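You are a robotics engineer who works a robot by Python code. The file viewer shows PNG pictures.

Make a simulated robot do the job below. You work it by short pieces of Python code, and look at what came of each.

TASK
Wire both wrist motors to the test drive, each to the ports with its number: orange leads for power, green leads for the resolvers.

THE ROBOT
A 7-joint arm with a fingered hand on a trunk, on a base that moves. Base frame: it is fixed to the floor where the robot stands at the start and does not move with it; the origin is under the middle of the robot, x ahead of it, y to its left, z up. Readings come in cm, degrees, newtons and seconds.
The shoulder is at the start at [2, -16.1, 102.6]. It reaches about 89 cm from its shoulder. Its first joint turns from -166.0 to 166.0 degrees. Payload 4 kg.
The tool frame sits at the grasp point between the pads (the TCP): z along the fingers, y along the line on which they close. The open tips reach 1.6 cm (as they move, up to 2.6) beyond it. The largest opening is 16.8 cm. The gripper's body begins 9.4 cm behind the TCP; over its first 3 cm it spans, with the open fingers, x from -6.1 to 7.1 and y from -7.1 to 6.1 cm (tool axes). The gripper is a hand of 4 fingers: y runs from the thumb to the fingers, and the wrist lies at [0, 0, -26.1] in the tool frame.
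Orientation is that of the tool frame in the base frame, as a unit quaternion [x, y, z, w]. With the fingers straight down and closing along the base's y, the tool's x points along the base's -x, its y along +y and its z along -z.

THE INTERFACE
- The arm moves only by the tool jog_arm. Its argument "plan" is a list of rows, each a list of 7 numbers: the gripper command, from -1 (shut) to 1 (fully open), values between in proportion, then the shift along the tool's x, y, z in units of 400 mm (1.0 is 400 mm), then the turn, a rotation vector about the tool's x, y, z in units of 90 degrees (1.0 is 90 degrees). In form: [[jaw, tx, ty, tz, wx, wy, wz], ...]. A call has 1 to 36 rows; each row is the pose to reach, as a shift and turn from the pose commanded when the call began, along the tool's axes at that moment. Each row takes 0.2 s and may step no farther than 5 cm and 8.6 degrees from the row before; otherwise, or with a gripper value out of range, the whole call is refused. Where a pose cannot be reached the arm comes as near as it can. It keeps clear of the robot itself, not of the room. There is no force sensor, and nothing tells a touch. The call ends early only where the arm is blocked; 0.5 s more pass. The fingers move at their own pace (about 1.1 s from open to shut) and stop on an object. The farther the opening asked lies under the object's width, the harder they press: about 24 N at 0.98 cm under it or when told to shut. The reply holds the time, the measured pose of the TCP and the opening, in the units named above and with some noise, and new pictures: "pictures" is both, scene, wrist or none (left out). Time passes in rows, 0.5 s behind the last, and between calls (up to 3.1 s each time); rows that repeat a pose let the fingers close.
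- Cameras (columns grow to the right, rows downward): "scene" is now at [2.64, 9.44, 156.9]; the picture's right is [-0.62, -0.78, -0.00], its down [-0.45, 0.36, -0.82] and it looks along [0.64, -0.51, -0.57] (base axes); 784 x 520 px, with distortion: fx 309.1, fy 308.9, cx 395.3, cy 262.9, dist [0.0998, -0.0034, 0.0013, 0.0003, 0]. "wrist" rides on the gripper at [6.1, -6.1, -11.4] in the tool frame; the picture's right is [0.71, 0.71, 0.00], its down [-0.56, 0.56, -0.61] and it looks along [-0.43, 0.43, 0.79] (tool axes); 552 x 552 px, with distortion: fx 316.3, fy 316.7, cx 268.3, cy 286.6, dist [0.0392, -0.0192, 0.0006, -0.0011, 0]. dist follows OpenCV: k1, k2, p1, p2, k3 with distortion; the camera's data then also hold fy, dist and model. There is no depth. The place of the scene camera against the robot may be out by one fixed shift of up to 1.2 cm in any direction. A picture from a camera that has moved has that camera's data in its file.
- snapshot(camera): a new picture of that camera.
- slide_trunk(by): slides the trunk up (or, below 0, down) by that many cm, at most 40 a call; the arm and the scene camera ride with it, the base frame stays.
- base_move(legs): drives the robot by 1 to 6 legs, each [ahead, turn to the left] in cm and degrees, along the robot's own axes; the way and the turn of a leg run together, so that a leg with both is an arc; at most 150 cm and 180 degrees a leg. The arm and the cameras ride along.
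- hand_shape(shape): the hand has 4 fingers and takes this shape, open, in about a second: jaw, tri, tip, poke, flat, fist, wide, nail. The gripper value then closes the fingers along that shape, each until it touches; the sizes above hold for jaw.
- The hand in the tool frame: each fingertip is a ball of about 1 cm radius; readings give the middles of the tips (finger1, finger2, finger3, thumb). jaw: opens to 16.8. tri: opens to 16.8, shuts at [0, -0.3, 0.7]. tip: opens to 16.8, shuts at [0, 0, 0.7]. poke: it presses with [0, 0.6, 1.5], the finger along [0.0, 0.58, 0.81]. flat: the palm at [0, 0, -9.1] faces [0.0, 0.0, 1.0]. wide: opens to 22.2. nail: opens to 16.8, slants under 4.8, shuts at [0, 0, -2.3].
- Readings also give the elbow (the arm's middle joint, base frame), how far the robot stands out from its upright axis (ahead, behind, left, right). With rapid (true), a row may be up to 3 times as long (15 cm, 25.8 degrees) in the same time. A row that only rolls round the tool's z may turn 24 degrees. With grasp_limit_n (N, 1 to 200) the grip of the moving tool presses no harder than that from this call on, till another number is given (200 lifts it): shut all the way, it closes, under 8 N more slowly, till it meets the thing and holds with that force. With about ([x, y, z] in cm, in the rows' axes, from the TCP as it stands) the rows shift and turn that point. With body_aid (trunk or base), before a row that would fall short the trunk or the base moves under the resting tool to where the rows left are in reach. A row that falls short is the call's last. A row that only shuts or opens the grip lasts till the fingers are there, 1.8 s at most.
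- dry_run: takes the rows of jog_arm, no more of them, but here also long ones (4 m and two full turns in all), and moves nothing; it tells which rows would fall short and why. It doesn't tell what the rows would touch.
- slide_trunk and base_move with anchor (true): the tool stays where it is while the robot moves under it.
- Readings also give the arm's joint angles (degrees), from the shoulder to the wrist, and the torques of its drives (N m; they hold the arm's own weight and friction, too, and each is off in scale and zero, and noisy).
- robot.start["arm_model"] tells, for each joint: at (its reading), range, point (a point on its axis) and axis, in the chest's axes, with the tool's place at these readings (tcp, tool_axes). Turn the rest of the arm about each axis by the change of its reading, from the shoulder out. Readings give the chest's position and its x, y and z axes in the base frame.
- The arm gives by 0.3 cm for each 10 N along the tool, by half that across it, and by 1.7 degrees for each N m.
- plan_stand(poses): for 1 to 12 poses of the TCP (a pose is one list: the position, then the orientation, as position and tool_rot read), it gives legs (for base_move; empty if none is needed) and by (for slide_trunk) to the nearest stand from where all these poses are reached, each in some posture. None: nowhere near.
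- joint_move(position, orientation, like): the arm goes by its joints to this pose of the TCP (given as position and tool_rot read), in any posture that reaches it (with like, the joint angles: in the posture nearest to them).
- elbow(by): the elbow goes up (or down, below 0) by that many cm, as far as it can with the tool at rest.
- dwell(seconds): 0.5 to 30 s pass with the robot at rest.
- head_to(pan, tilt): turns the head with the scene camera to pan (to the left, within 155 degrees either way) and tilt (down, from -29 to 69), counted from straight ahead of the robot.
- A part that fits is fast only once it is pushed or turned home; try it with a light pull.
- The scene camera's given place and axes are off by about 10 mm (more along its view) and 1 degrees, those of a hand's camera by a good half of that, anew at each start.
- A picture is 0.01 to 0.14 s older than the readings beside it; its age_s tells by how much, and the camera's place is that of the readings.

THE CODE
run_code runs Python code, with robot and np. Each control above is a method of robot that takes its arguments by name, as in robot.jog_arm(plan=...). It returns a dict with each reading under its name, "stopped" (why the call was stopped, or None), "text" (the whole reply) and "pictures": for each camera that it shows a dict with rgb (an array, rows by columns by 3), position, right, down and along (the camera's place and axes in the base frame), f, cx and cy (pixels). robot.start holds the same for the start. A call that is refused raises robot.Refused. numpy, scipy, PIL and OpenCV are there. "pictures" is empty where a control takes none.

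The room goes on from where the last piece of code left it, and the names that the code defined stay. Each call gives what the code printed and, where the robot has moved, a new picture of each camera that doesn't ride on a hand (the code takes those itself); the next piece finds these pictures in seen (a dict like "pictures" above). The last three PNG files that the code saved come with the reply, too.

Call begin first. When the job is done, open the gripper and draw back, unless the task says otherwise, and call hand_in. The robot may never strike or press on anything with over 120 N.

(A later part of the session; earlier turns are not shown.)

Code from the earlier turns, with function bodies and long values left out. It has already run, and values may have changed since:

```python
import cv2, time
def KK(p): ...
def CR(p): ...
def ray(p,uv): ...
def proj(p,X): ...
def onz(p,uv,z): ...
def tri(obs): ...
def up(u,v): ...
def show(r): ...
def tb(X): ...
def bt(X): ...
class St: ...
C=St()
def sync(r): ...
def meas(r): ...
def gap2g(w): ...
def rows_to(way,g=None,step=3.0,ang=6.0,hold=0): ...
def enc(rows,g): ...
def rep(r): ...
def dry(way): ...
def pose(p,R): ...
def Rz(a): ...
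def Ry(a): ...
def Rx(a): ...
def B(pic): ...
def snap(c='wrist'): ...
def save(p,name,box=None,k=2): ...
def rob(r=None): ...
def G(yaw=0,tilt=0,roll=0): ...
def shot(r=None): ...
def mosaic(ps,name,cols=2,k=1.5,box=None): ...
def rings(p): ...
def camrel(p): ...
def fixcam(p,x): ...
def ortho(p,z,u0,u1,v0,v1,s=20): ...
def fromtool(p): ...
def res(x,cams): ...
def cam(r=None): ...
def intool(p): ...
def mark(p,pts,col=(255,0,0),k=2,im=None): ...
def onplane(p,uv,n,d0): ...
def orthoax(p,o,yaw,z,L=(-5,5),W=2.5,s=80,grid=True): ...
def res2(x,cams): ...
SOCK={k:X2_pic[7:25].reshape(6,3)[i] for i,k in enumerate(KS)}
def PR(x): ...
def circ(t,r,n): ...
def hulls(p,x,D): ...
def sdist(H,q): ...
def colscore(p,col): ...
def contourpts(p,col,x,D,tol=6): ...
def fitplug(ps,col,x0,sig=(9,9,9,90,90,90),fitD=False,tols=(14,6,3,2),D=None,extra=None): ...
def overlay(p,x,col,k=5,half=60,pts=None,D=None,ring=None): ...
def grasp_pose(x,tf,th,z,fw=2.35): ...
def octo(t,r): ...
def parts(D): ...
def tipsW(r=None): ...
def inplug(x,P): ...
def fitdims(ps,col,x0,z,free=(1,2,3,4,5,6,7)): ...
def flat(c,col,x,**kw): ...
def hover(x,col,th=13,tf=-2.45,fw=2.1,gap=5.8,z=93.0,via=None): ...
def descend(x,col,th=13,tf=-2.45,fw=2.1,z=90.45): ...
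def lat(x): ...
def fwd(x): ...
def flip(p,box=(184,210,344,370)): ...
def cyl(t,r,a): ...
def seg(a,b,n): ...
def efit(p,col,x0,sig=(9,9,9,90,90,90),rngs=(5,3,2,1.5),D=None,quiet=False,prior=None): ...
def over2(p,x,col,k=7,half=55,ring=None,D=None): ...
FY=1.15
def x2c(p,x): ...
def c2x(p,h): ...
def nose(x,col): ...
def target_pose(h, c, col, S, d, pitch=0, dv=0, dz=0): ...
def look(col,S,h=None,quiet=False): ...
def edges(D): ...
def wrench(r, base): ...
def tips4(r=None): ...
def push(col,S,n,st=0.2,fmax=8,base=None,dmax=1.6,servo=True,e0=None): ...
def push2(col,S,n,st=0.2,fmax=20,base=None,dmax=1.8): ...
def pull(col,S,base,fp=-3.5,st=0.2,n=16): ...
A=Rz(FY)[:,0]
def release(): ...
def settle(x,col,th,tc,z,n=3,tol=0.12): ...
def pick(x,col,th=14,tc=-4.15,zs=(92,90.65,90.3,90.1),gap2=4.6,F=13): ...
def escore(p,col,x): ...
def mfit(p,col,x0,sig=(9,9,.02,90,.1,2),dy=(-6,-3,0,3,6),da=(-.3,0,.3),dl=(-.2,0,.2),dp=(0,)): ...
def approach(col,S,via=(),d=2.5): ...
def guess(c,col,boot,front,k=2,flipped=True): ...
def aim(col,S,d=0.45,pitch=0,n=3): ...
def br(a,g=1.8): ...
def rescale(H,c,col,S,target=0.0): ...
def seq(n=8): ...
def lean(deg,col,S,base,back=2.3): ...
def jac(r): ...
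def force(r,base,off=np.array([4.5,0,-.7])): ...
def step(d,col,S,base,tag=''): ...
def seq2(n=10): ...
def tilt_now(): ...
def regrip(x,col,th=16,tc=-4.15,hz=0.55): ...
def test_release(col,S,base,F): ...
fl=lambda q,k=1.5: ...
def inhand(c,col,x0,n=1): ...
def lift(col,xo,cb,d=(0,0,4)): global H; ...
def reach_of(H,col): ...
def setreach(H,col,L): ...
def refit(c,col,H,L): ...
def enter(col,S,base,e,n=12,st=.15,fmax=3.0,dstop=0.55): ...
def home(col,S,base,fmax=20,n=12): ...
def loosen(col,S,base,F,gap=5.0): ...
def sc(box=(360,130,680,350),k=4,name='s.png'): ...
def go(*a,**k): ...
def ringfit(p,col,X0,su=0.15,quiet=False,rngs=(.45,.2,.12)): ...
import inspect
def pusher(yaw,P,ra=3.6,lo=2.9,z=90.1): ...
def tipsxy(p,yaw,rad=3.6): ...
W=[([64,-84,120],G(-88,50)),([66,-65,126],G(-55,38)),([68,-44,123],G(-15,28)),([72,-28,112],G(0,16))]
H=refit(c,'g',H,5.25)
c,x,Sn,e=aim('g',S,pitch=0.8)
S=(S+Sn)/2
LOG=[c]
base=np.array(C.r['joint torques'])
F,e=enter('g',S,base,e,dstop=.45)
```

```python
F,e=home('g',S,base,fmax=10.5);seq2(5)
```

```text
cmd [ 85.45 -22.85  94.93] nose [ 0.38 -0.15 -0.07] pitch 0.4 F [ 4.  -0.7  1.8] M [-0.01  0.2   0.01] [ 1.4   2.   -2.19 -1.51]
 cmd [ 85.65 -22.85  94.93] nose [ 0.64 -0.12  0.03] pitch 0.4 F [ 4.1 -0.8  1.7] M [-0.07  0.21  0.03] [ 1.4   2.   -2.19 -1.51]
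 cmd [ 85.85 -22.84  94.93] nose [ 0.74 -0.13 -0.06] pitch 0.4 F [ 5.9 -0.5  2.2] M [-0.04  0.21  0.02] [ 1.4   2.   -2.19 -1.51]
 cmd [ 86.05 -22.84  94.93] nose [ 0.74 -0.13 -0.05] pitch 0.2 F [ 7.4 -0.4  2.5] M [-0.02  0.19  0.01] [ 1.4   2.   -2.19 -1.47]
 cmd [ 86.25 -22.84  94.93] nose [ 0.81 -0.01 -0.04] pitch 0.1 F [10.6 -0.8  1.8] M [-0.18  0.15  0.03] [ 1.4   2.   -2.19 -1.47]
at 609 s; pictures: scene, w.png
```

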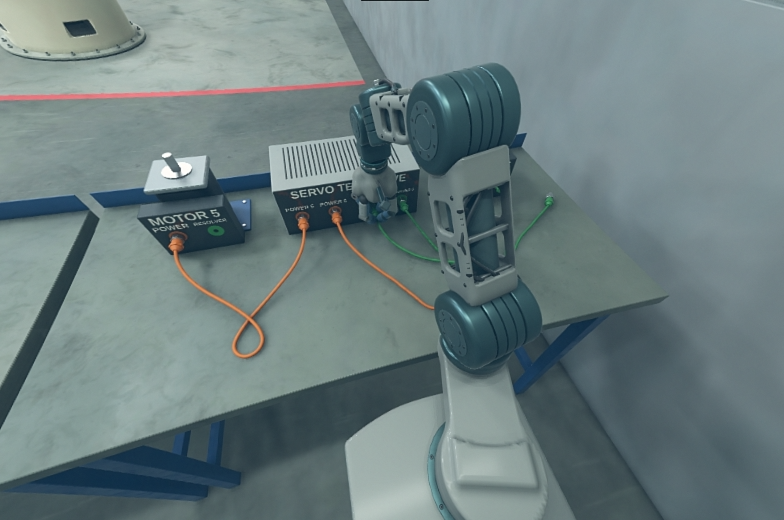

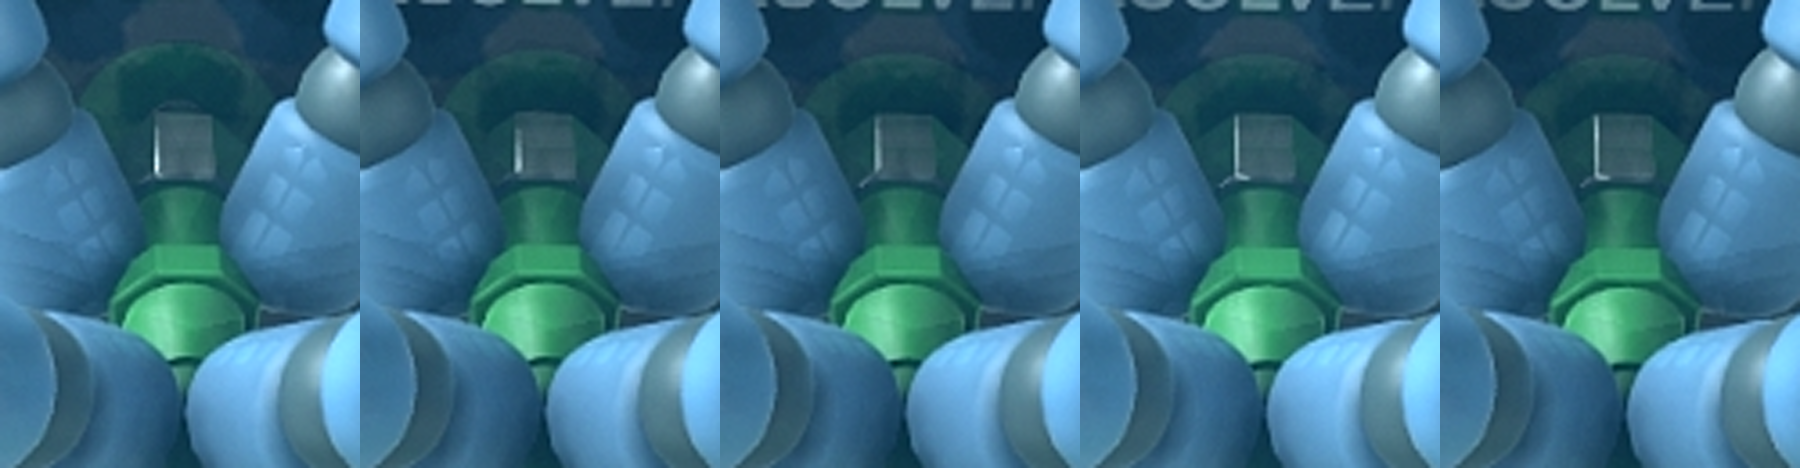

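```python
xs_=loosen('g',S,base,F,gap=4.4);c=LOG[-1]
xs_=mfit(c,'g',np.r_[S-A*.65+[0,0,-.1],1,6,0],sig=(9,9,.1,5,3,4),dy=(-2,0,2,4),da=(-.2,0,.2),dl=(-.1,0,.1),dp=(-3,0,3))
print(xs_, inplug(xs_,meas(C.r)[0]),Rz(FY).T@(nose(xs_,'g')-S),force(C.r,base))
mosaic([over2(c,xs_,'g'),cv2.resize(flip(c,(144,160,384,400)),(770,770))],'w.png',k=1)
```

```text
cmd [ 85.71 -22.85  94.93] nose [ 0.75 -0.08 -0.07] pitch 0.5 F [ 1.1 -0.8  1.7] M [ 0.02 -0.01 -0.  ] [ 1.27  2.   -2.19 -1.52]
mfit [ 89.81 -22.75  93.87   2.1    2.52   1.17] score [2034, 2026, 1911, 1926, 2034, 1592]
mfit [ 89.66 -22.76  94.     1.84   2.82   0.77] score [1767, 1762, 1982, 1780, 1669, 1748]
[ 89.66 -22.76  94.     1.84   2.82   0.77] [-4.13  0.18  1.07] [ 0.57 -0.04  0.16] [ 2.25 -0.65  1.87 -0.12  0.04  0.12]
at 611 s; pictures: scene, w.png
```

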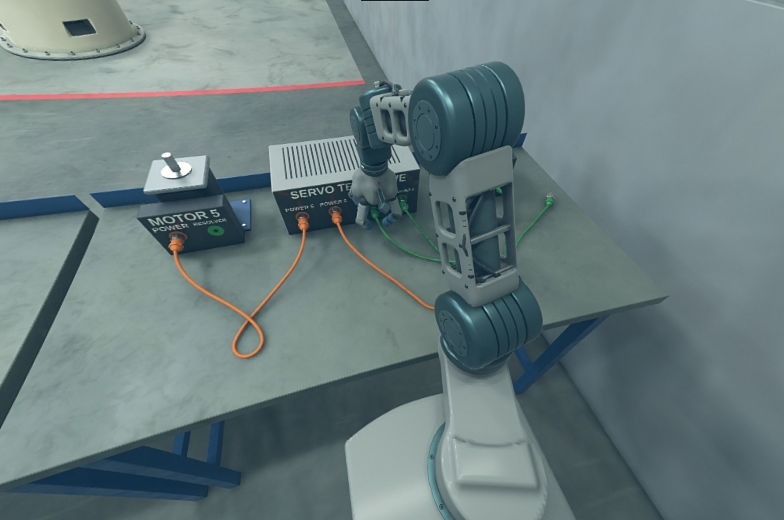

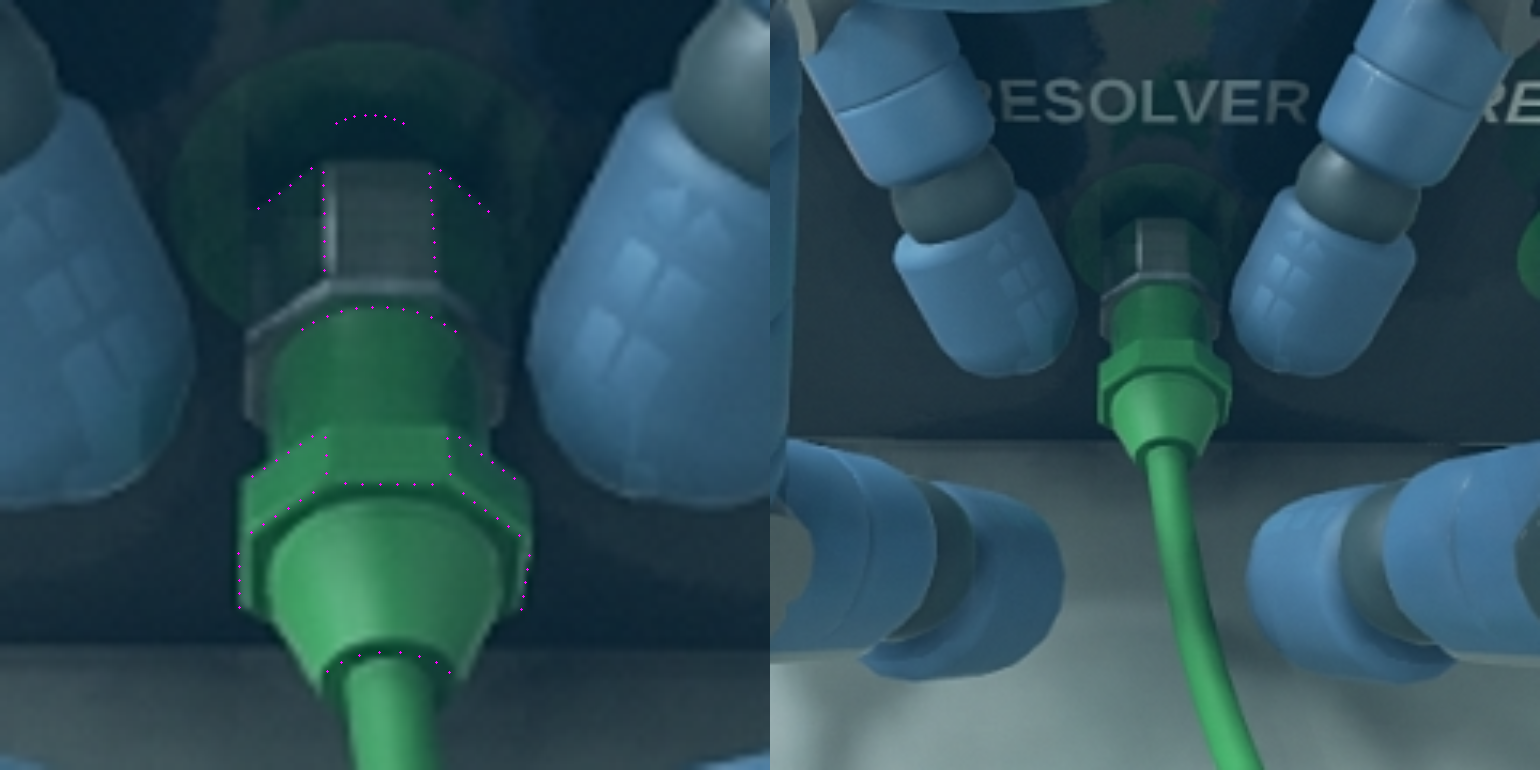

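```python
xs_=np.array([89.8,-22.75,93.87,2,3,1.])
H=regrip(xs_,'g',th=17,tc=-4.0,hz=0.55)
x=c2x(LOG[-1],H);print(x,Rz(FY).T@(nose(x,'g')-S),C.p)
c=LOG[-1];mosaic([over2(c,x,'g'),cv2.resize(flip(c,(144,160,384,400)),(770,770))],'w.png',k=1)
```

```text
mfit [ 89.69 -22.82  93.87   1.89   2.58   1.22] score [2008, 1728, 2008, 1732, 1755, 1720]
[-3.58  0.01  0.55] [ 2.26 -0.1  -2.76]
mfit [ 89.54 -22.74  93.84   1.89   1.37   1.05] score [1923, 1905, 1630, 1921, 1604, 1108]
[-3.97 -0.09  0.45] [ 2.57  0.05 -3.32]
[ 1.43  2.42 -2.25 -1.17]
[[1.43, -0.03, 0.73], [0.04, 2.42, 0.59], [-2.25, 0.02, 0.65], [-0.01, -1.17, 0.63]] [ 4.8   0.46 -1.77 -0.06  0.2   0.03]
mfit [ 89.62 -22.72  93.82   2.23   2.69   0.41] score [1445, 1451, 1445, 1451, 1254, 1450]
[ 89.62 -22.72  93.82   2.23   2.69   0.41] [ 0.53  0.01 -0.02] [ 85.44 -23.04  94.26]
at 617 s; pictures: scene, w.png
```

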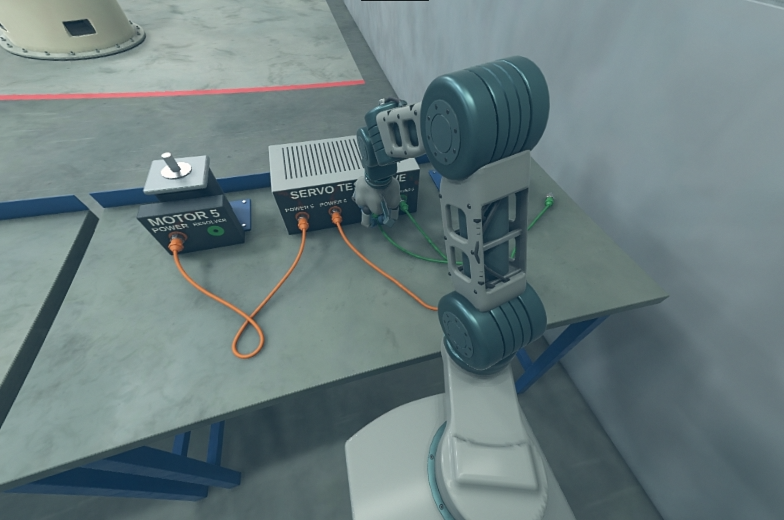

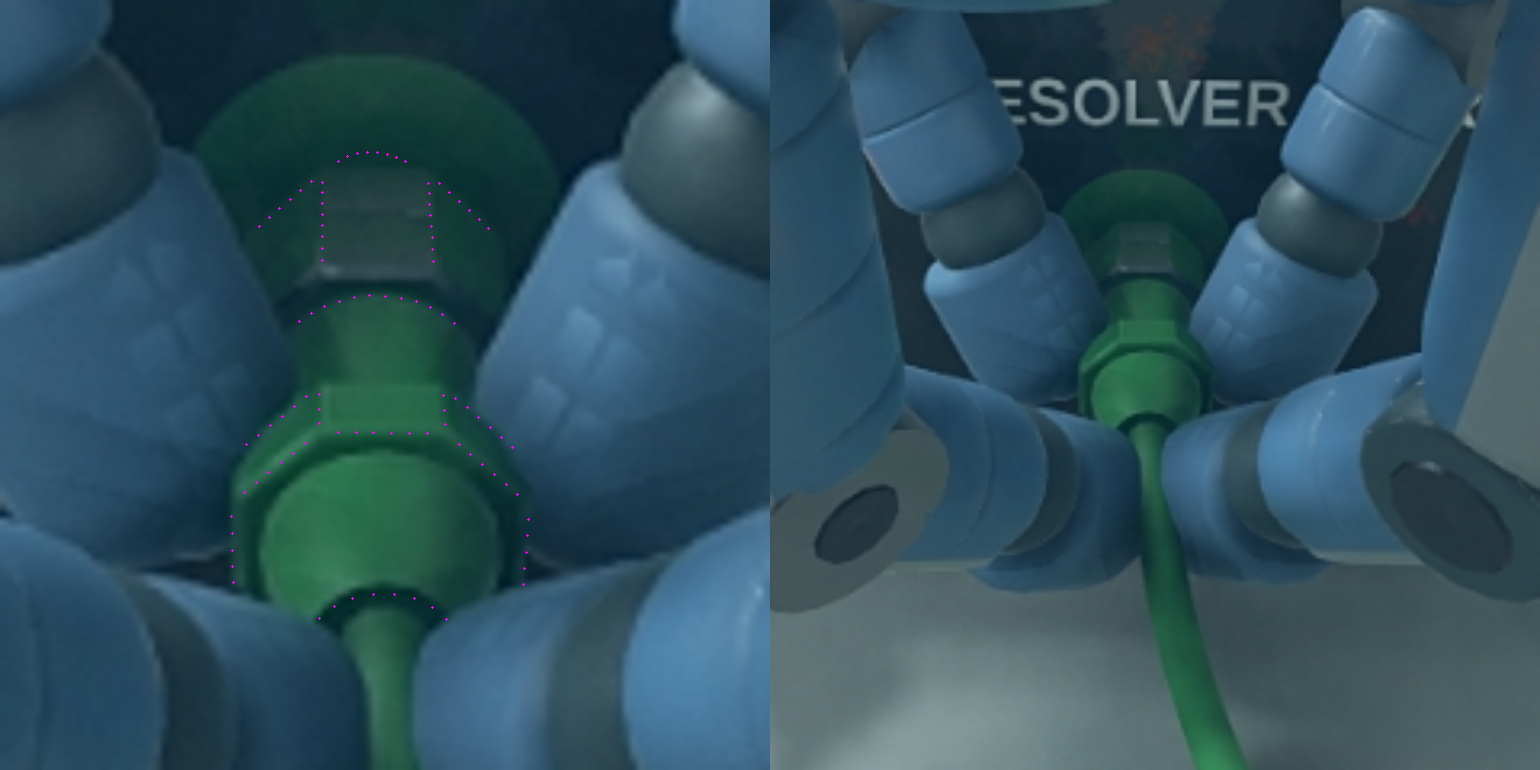

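```python
base=(np.array(C.r['joint torques'])*.3+np.array(robot.dwell(seconds=.5)['joint torques'])*.7)
F,e=home('g',S,base,fmax=16)
seq2()
```

```text
cmd [ 85.64 -23.04  94.26] nose [0.62 0.02 0.1 ] pitch 2.6 F [ 2.6  0.2 -0.1] M [0.03 0.06 0.01] [ 1.43  2.42 -2.25 -1.17]
 cmd [ 85.84 -23.04  94.26] nose [ 0.65  0.02 -0.03] pitch 2.4 F [5.8 0.4 1. ] M [-0.01  0.06 -0.01] [ 1.43  2.28 -2.25 -1.17]
 cmd [ 86.04 -23.03  94.26] nose [ 0.69  0.04 -0.06] pitch 2.3 F [7.5 0.3 1.7] M [-0.08  0.05 -0.02] [ 1.43  2.28 -2.09 -1.17]
 cmd [ 86.24 -23.03  94.26] nose [ 0.72  0.14 -0.06] pitch 2.1 F [10.4 -0.3  2. ] M [-0.12  0.1  -0.04] [ 1.43  2.28 -2.09 -1.17]
 cmd [ 86.44 -23.02  94.26] nose [ 0.91  0.08 -0.14] pitch 2.1 F [13.5 -0.6  0.6] M [-0.09  0.21 -0.04] [ 1.43  2.28 -2.09 -1.17]
 cmd [ 86.64 -23.02  94.26] nose [ 1.23  0.09 -0.02] pitch 2.3 F [ 9.9 -1.   1.2] M [-0.11  0.14 -0.06] [ 1.43  2.28 -2.09 -1.17]
 cmd [ 86.84 -23.02  94.26] nose [1.27 0.14 0.07] pitch 2.1 F [12.7 -1.1  2.2] M [-0.1   0.09 -0.05] [ 1.43  2.28 -2.09 -1.17]
 cmd [ 87.04 -23.01  94.26] nose [1.31 0.17 0.07] pitch 2.0 F [15.1 -1.1  1.6] M [-0.12  0.18 -0.05] [ 1.43  2.28 -2.09 -1.17]
 cmd [ 87.24 -23.01  94.26] nose [ 1.31  0.27 -0.05] pitch 2.0 F [17.9 -1.4  1.8] M [-0.09  0.03 -0.17] [ 1.47  2.17 -2.05 -1.17]
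at 622 s; pictures: scene, w.png
```

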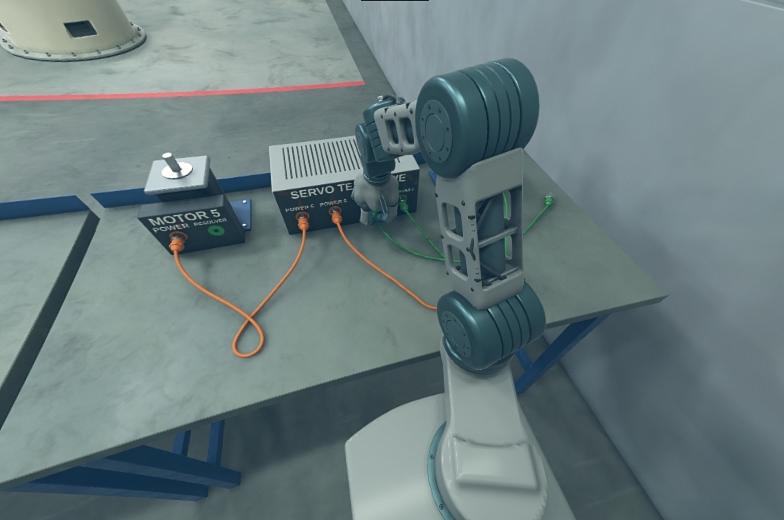

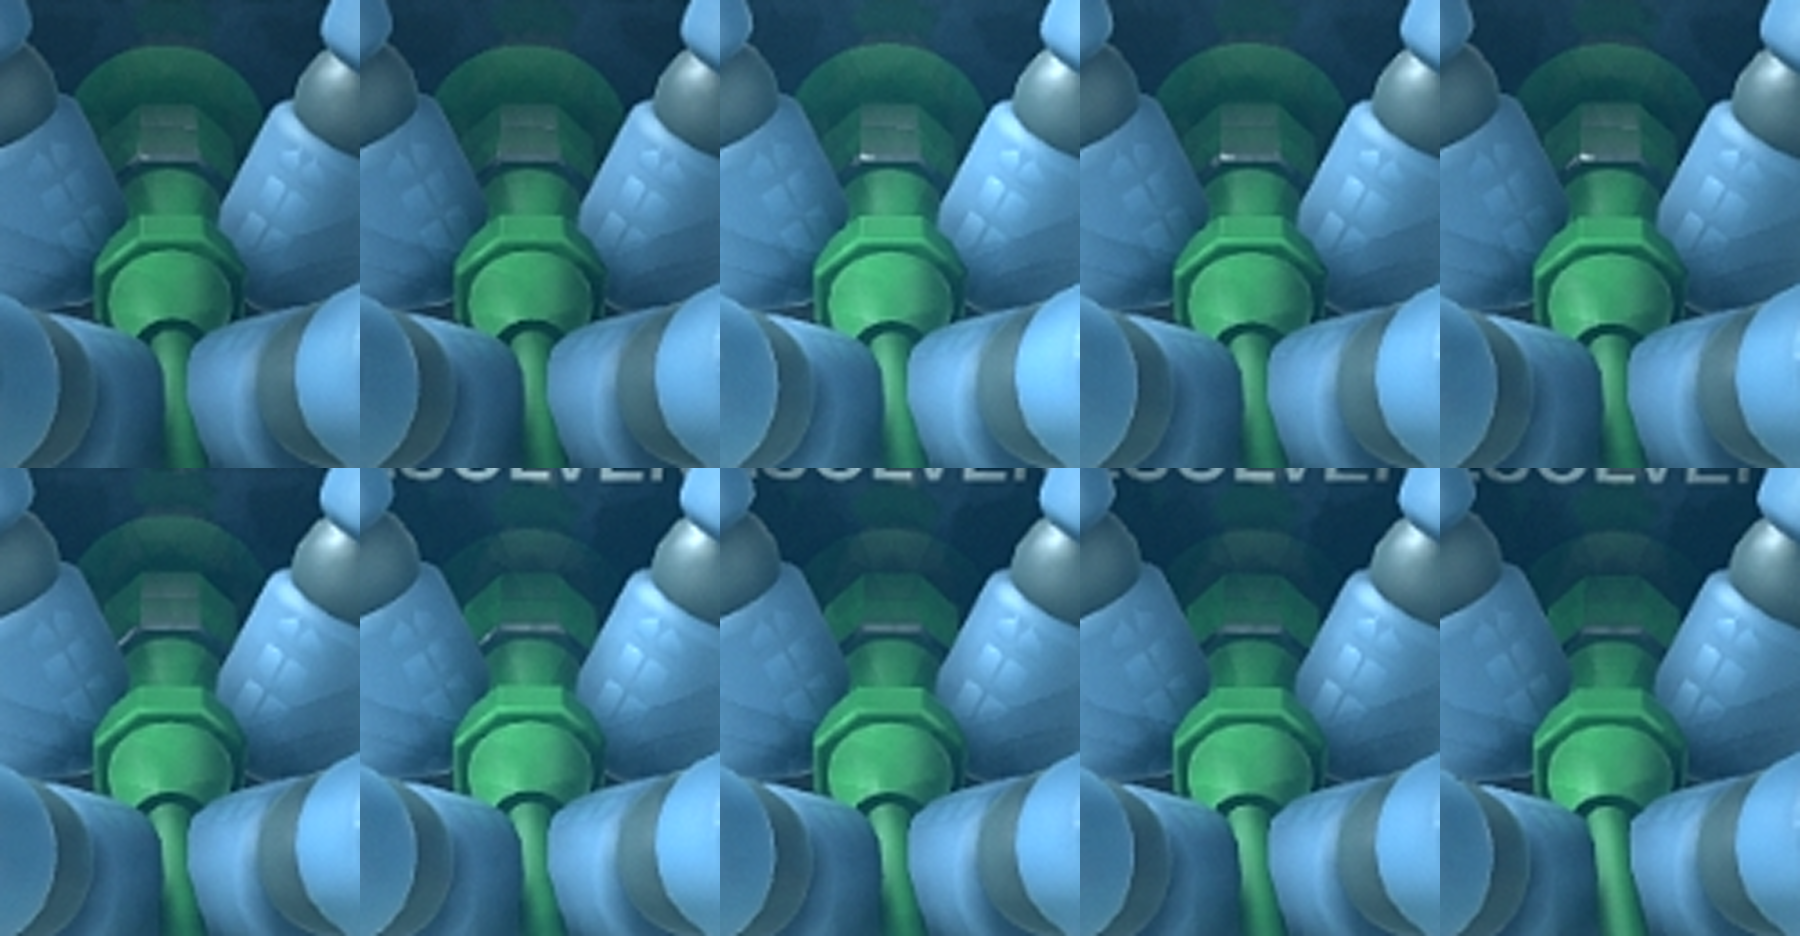

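```python
test_release('g',S,base,F)
r=go(way=[([77,-26,104],G(0,14)),([72,-50,106],G(-15,12)),([77,-69,101],G(-35,12))],step=2.5,ang=5,hold=2)
c=cam();save(c['rgb'][::-1,::-1].copy(),'w2.png')
```

```text
cmd [ 86.31 -23.03  94.26] nose [1.35 0.03 0.08] pitch 2.8 F [ 3.8 -2.2 -0.9] M [-0.04  0.06 -0.05] [ 1.51  2.3  -2.02 -1.17]
 cmd [ 86.11 -23.03  94.26] nose [1.26 0.12 0.12] pitch 2.9 F [ 0.9 -2.  -0.1] M [-0.1  -0.04 -0.07] [ 1.51  2.3  -2.02 -1.17]
 cmd [ 85.91 -23.03  94.26] nose [1.29 0.03 0.17] pitch 3.1 F [-2.6 -1.5 -0.5] M [-0.05 -0.03 -0.05] [ 1.51  2.3  -2.02 -1.17]
 cmd [ 85.71 -23.04  94.26] nose [1.31 0.17 0.08] pitch 3.2 F [-6.6 -1.  -2.1] M [-0.03 -0.13 -0.05] [ 1.51  2.3  -2.02 -1.05]
 cmd [ 86.62 -23.02  94.26] nose [1.27 0.21 0.1 ] pitch 2.6 F [ 7.1 -1.3 -2.1] M [-0.06  0.12 -0.02] [ 1.51  2.3  -2.02 -1.14]
 cmd [ 86.24 -23.03  94.26] nose [1.2  0.15 0.11] pitch 2.8 F [ 1.  -1.6 -1.5] M [-0.07 -0.15 -0.09] [ 1.51  2.3  -2.02 -1.14]
held True
t 629 p [ 84.69 -23.06  99.22] err [ 0.25  0.01 -0.04] aerr [ 0.01 -0.13 -0.02] gap 5.44 J [16, -31, 9, 112, 5, 42, -36] 
t 634 p [ 77.08 -68.98 101.07] err [0.08 0.02 0.07] aerr [-0.13 -0.28  0.07] gap 5.45 J [48, -10, 26, 83, -1, 59, -48]
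at 634 s; pictures: scene, w.png, w2.png
```

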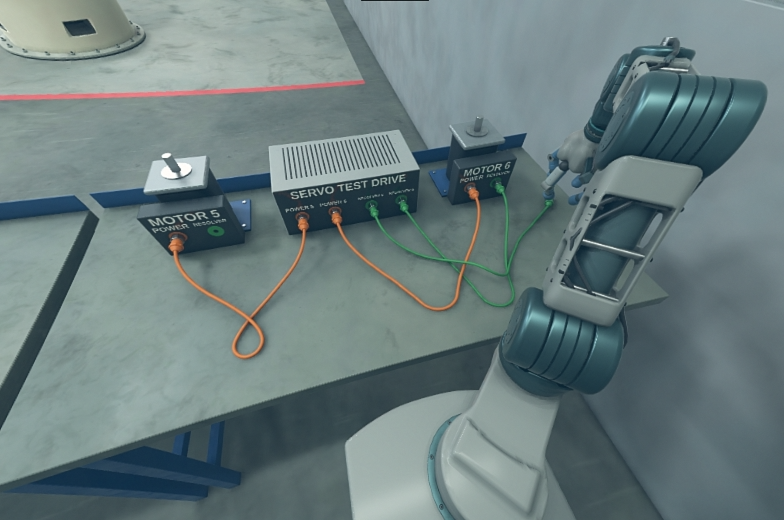

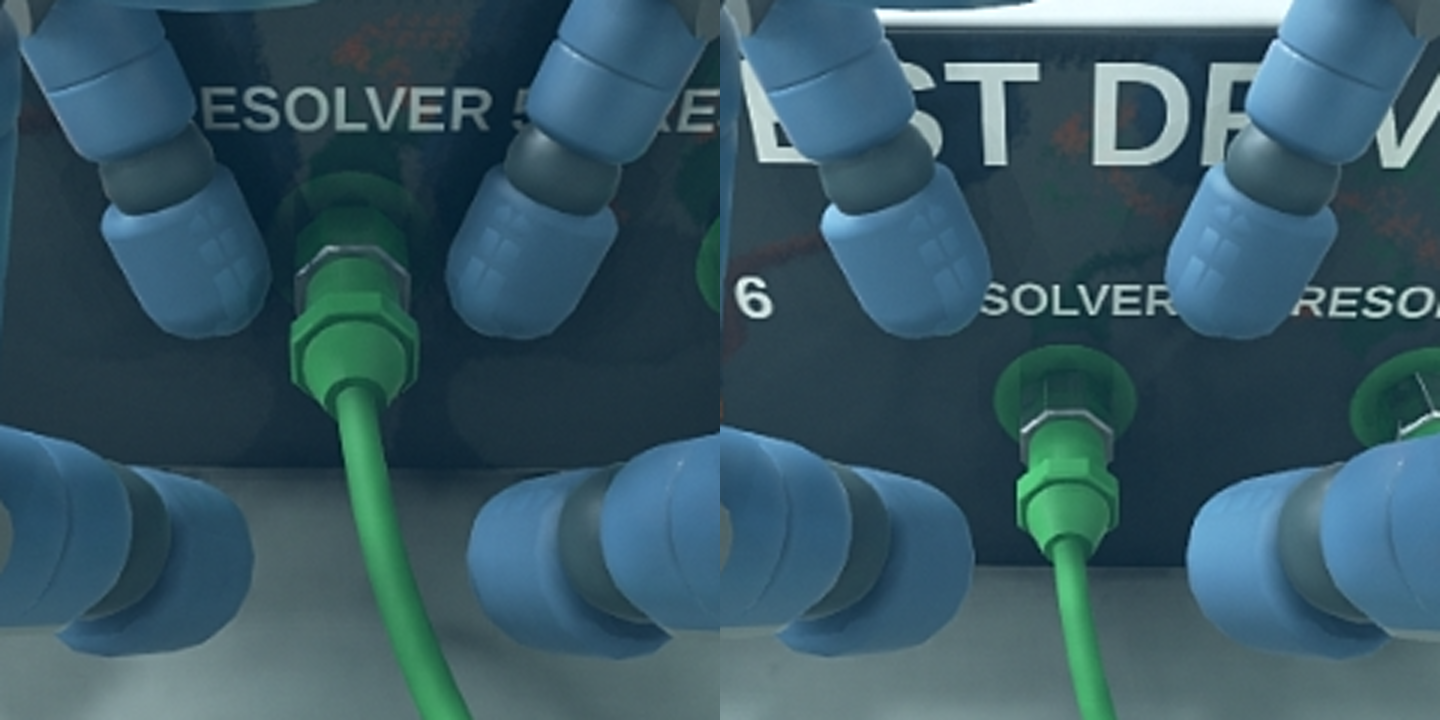

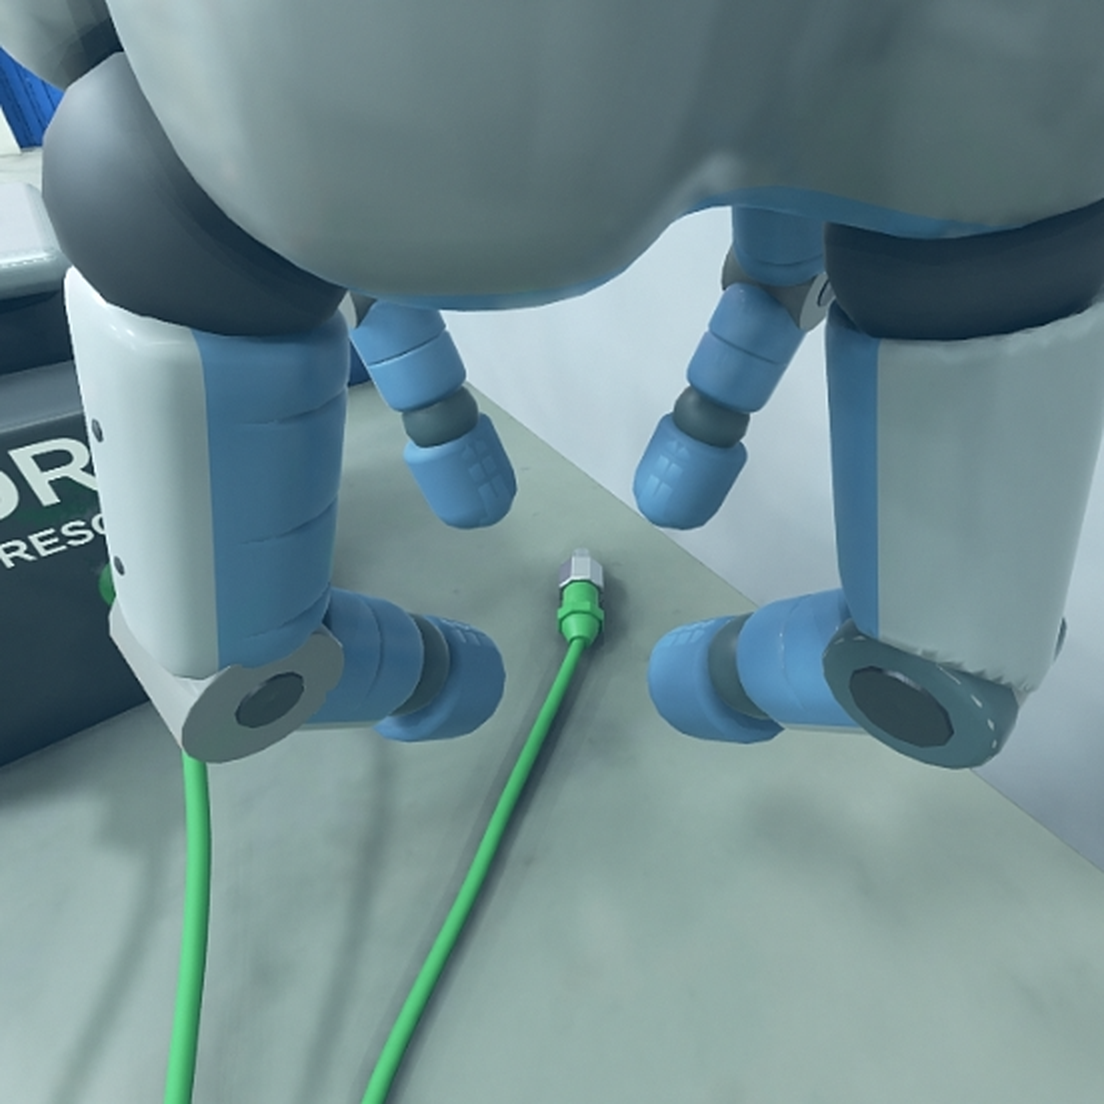

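```python
x=flat(c,'g',guess(c,'g',(580,640),(581,565)));x=mfit(c,'g',x)
p,R=grasp_pose(x,-4.1,9,89.9,0)
dry([(p,R)])
dry([([70,-55,112],G(-25,15)),([66,-20,116],G(0,18)),([70,8,108],G(5,14)),([80,16,98],G(1,9)),([85.5,16.3,95],G(1,7))])
dry([([70,-55,112],G(-25,15)),([66,-20,116],G(0,18)),([70,8,108],G(5,14)),([80,16,98],G(1,9)),([87,16.3,94.3],G(1,17))])
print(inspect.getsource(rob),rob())
```

```text
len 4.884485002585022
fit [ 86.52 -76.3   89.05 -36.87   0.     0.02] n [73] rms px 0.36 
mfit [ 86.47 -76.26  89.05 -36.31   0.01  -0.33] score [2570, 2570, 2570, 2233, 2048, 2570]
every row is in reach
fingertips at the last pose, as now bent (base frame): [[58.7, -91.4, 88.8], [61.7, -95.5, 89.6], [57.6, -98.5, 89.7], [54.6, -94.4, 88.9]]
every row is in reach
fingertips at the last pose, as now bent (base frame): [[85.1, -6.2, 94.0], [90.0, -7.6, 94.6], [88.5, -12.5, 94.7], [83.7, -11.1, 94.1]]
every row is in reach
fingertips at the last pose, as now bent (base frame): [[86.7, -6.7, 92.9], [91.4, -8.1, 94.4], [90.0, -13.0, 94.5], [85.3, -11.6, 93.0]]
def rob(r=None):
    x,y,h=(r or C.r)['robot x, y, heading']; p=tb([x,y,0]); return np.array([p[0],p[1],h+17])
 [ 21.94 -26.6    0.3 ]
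at 634 s; pictures: scene
```

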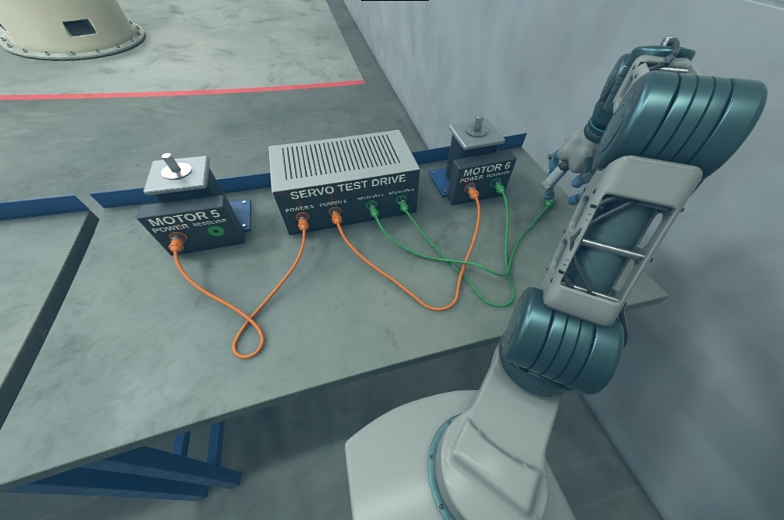

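```python
p,R=grasp_pose(x,-4.4,9,94,0)
r=go(p,R,g=gap2g(5.2),step=1.5,hold=2);c=cam();x=mfit(c,'g',flat(c,'g',x))
xo,co,ca,cb=pick(x,'g',th=9,tc=-4.1,zs=(91.6,90.45,90.05,89.8),gap2=4.2,F=12)
lift('g',xo,cb)
```

```text
t 636 p [ 82.95 -73.65  93.95] err [ 0.02  0.01 -0.05] aerr [-0.27  0.07 -0.01] gap 5.11 J [44, -5, 53, 51, -1, 67, -48] 
fit [ 86.43 -76.27  89.05 -36.16   0.    -0.3 ] n [117] rms px 0.44 
mfit [ 86.35 -76.28  89.05 -36.43   0.01  -1.25] score [2471, 2474, 2000, 1994, 2471, 2088]
fit [ 86.48 -76.21  89.05 -36.37   0.    -1.19] n [122] rms px 0.53 
  tcp in plug [-4.19  0.03  2.57] [-0.26, -0.14, -21.16, -6.74, 0.07, -0.22, 0.01]
fit [ 86.27 -76.02  89.04 -35.95   0.01  -1.17] n [120] rms px 0.70 
  tcp in plug [-3.72  0.08  1.44] [-0.39, -0.08, -21.29, -7.06, -0.07, -0.14, 0.0]
fit [ 86.35 -76.    89.04 -35.76   0.01  -1.1 ] n [120] rms px 0.75 
  tcp in plug [-4.08  0.04  1.34] [0.01, -0.19, -21.48, -6.58, -0.04, -0.23, -0.03]
efit [ 86.22 -75.99  89.04 -36.65  -0.01  -0.87] 89 rms 0.40
[ 1.37  2.97 -3.1  -1.37] [-0.17, -0.23, -17.03, -4.9, 0.12, -0.56, -0.05]
t 644 p [ 82.92 -73.67  90.12] err [0.1  0.05 0.32] aerr [ 0.19 -0.21  0.09] gap 1.51 J [45, -5, 56, 54, -2, 61, -47] 
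[[1.28, 0.03, 0.74], [-0.04, 2.47, 0.61], [-2.29, 0.03, 0.45], [0.08, -1.29, 0.64]]
mfit [ 86.41 -75.89  89.04 -30.24  -0.01  -1.83] score [1938, 1932, 1955, 1652, 1955, 1635]
[[-4.79  1.16  0.21]
 [-2.12  1.69  0.77]
 [-2.61 -1.59  0.89]
 [-5.07 -0.6   0.29]]
t 645 p [ 82.97 -73.62  93.8 ] err [0.15 0.09 0.  ] aerr [ 0.19 -0.21  0.09] gap 1.32 J [44, -4, 53, 51, -2, 67, -47] 
[[1.31, -0.06, 0.82], [0.0, 1.81, 0.43], [-2.07, 0.02, 0.44], [-0.06, -1.28, 0.83]]
mfit [ 85.6  -76.31  92.97 -46.31   0.64  -1.78] score [526, 511, 462, 424, 428, 419]
at 645 s; pictures: scene, w.png
```

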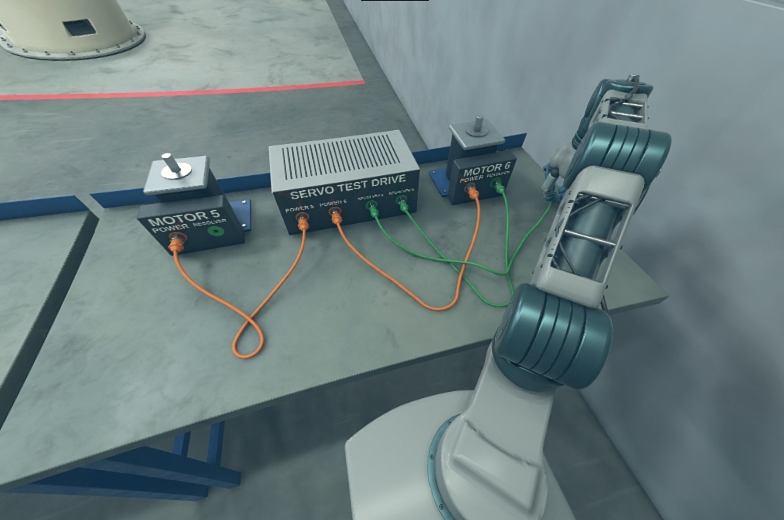

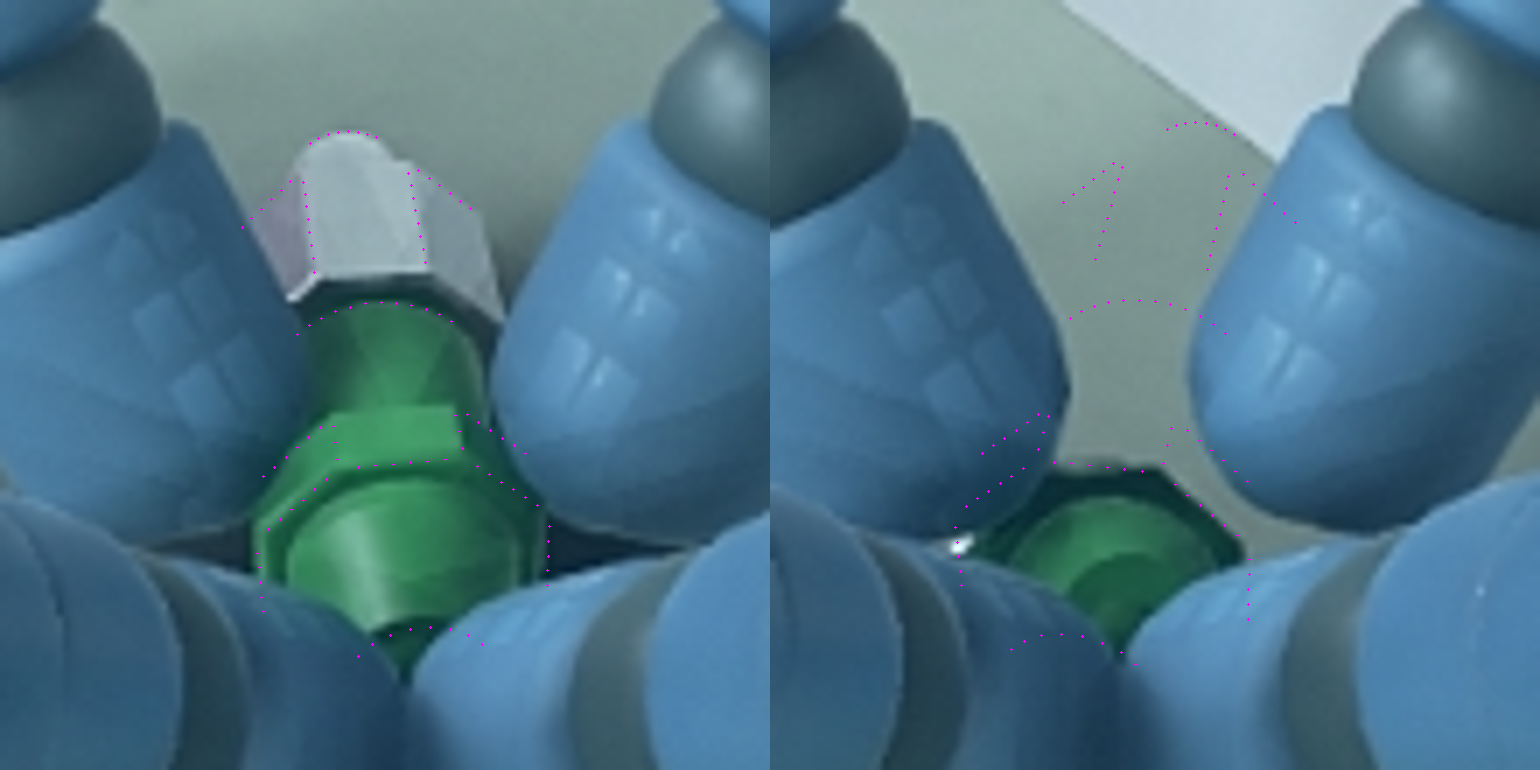

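```python
ca=cam()
d=Rz(130)[:,0]
p0=C.p.copy()
r=go(way=[(p0+d*1.2+[0,0,-1.2],G(-42,9)),(p0+d*3.0+[0,0,-3.2],G(-48,9))],step=.5,ang=3,hold=2);cb=cam();print(tips4())
r=go(g=gap2g(5.2),hold=3,grasp_limit_n=200,quiet=True,pics='none')
r=go(C.p+[0,0,2.5],step=1,hold=2);c=cam()
mosaic([flip(q,(156,156,396,396)) for q in (ca,cb,c)],'w.png',cols=3,k=2.3)
save(c['rgb'][::-1,::-1].copy(),'w2.png')
```

```text
t 648 p [ 81.02 -71.33  90.57] err [ 0.13  0.09 -0.03] aerr [-0.56 -0.25  0.2 ] gap 1.31 J [43, -5, 46, 70, 3, 54, -38] 
[ 1.31  1.77 -2.1  -1.28]
t 651 p [ 81.1  -71.29  93.11] err [0.21 0.12 0.01] aerr [-0.24 -0.21  0.22] gap 5.18 J [46, -9, 45, 68, 3, 58, -37]
at 651 s; pictures: scene, w.png, w2.png
```

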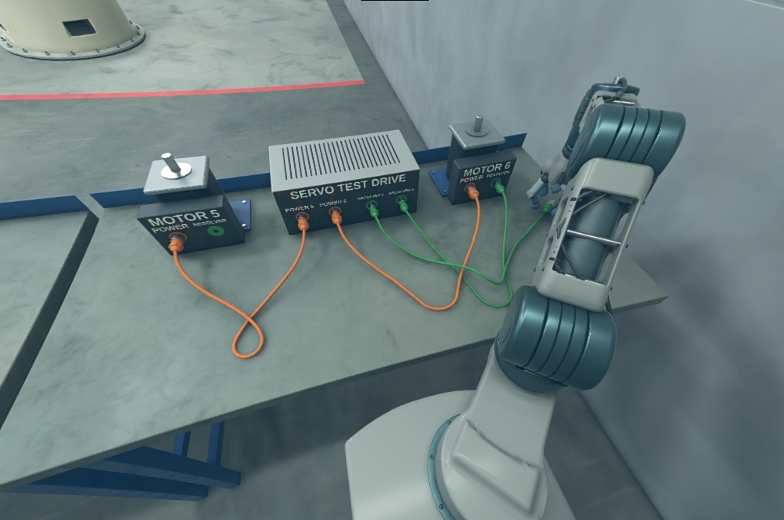

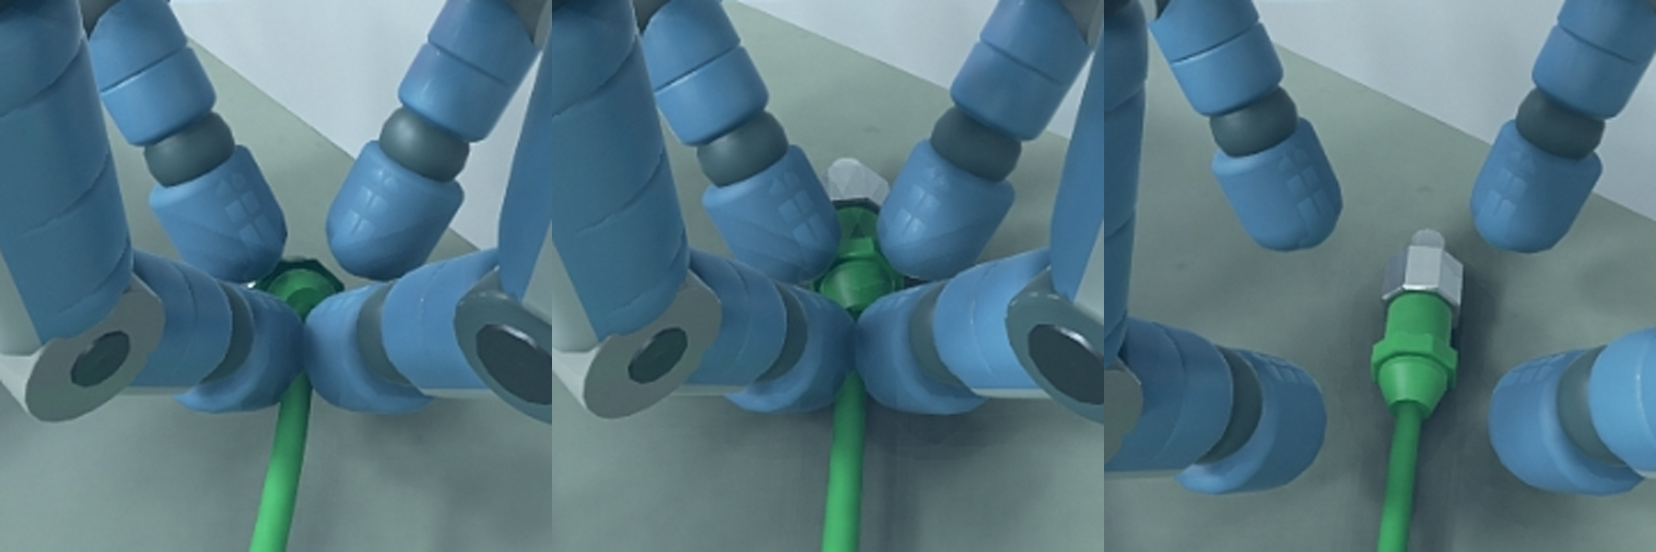

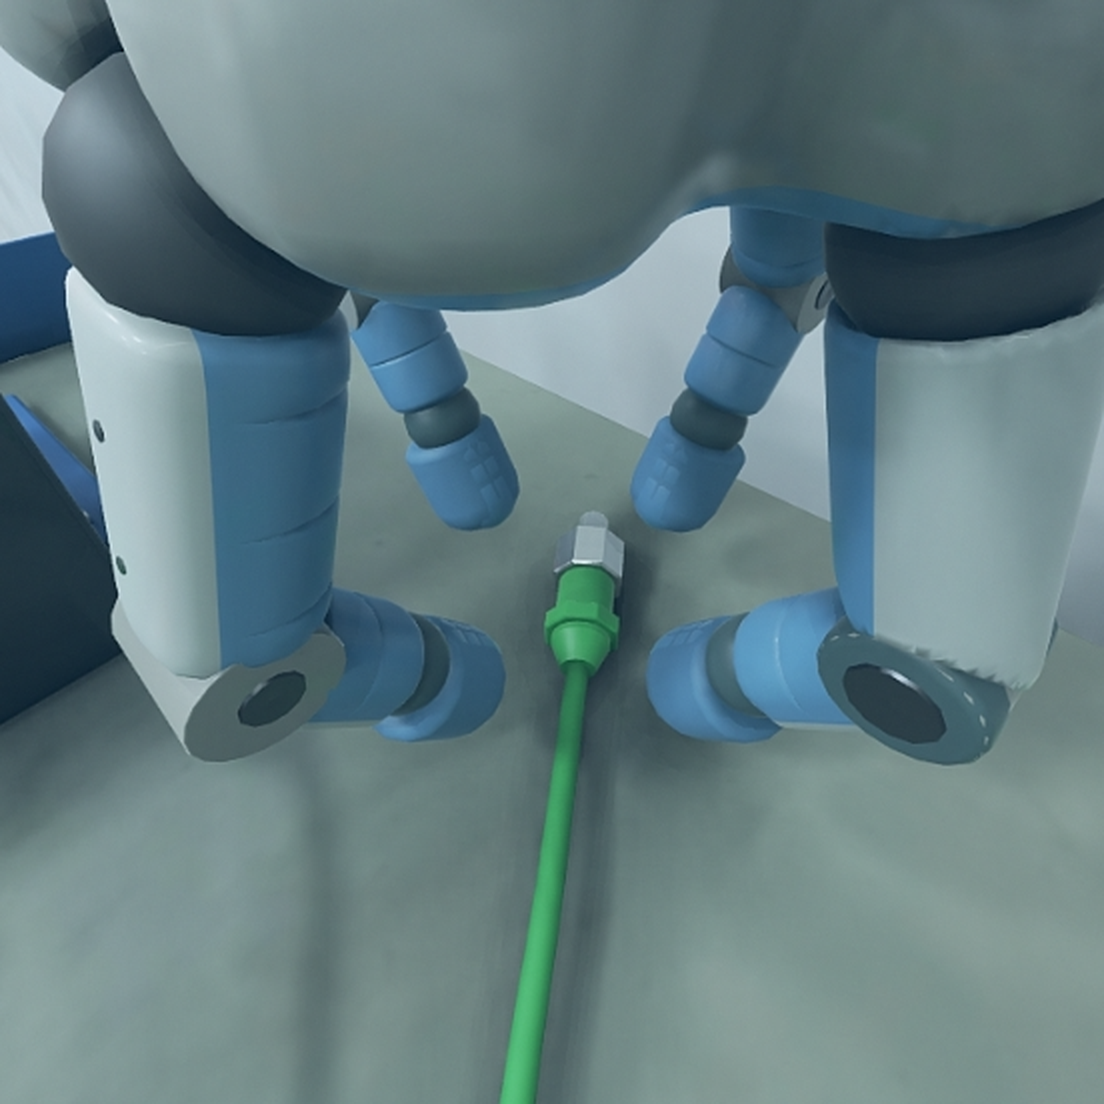

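```python
x=flat(c,'g',guess(c,'g',(578,662),(590,540)));x=mfit(c,'g',x)
xo,co,ca,cb=pick(x,'g',th=8,tc=-4.05,zs=(91.6,90.45,90.05,89.85),gap2=4.2,F=12)
xb=mfit(cb,'g',xo);print(inplug(xb,tipsW()))
mosaic([over2(co,xo,'g'),over2(cb,xb,'g')],'w.png',k=1)
```

```text
len 4.85814522015513
fit [ 83.3  -74.77  89.05 -53.24   0.     0.02] n [118] rms px 0.45 
mfit [ 83.15 -74.75  89.05 -54.24   0.02  -2.65] score [2155, 1785, 1811, 1807, 1803, 1829]
fit [ 83.37 -74.72  89.05 -53.29   0.    -2.59] n [125] rms px 0.51 
  tcp in plug [-4.13 -0.16  2.49] [-0.07, -0.57, -20.09, -6.35, 0.01, -0.22, -0.02]
fit [ 83.12 -74.59  89.04 -53.02   0.01  -2.44] n [127] rms px 0.79 
  tcp in plug [-3.83  0.29  1.44] [-0.49, -0.07, -20.21, -6.73, 0.21, -0.08, 0.01]
fit [ 83.39 -74.69  89.05 -53.33   0.01  -2.34] n [128] rms px 0.60 
  tcp in plug [-4.32 -0.16  1.34] [0.06, -0.21, -20.35, -6.3, 0.02, -0.2, -0.03]
fit [ 83.37 -74.59  89.05 -53.1    0.01  -2.26] n [131] rms px 0.60 
  tcp in plug [-3.89 -0.01  1.29] [-0.62, 0.11, -19.92, -6.67, 0.2, -0.05, -0.02]
efit [ 83.25 -74.58  89.07 -53.75   0.15  -2.55] 82 rms 0.61
[ 1.56  2.15 -2.25 -1.53] [0.66, 0.58, -17.27, -5.42, 0.38, -0.38, 0.0]
t 657 p [ 80.97 -71.41  89.98] err [0.13 0.18 0.13] aerr [ 0.11 -0.08  0.21] gap 1.3 J [45, -8, 49, 66, 4, 57, -32] 
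[[1.43, 0.06, 0.75], [-0.05, 2.17, 0.62], [-2.15, -0.03, 0.72], [0.04, -1.44, 0.83]]
mfit [ 83.2  -74.61  89.08 -53.1    0.16  -5.68] score [1553, 1856, 1855, 1855, 1700, 1697]
[[-4.76  1.2   0.04]
 [-2.26  1.64  0.52]
 [-2.32 -1.4   0.4 ]
 [-4.83 -0.85 -0.05]]
at 657 s; pictures: scene, w.png
```

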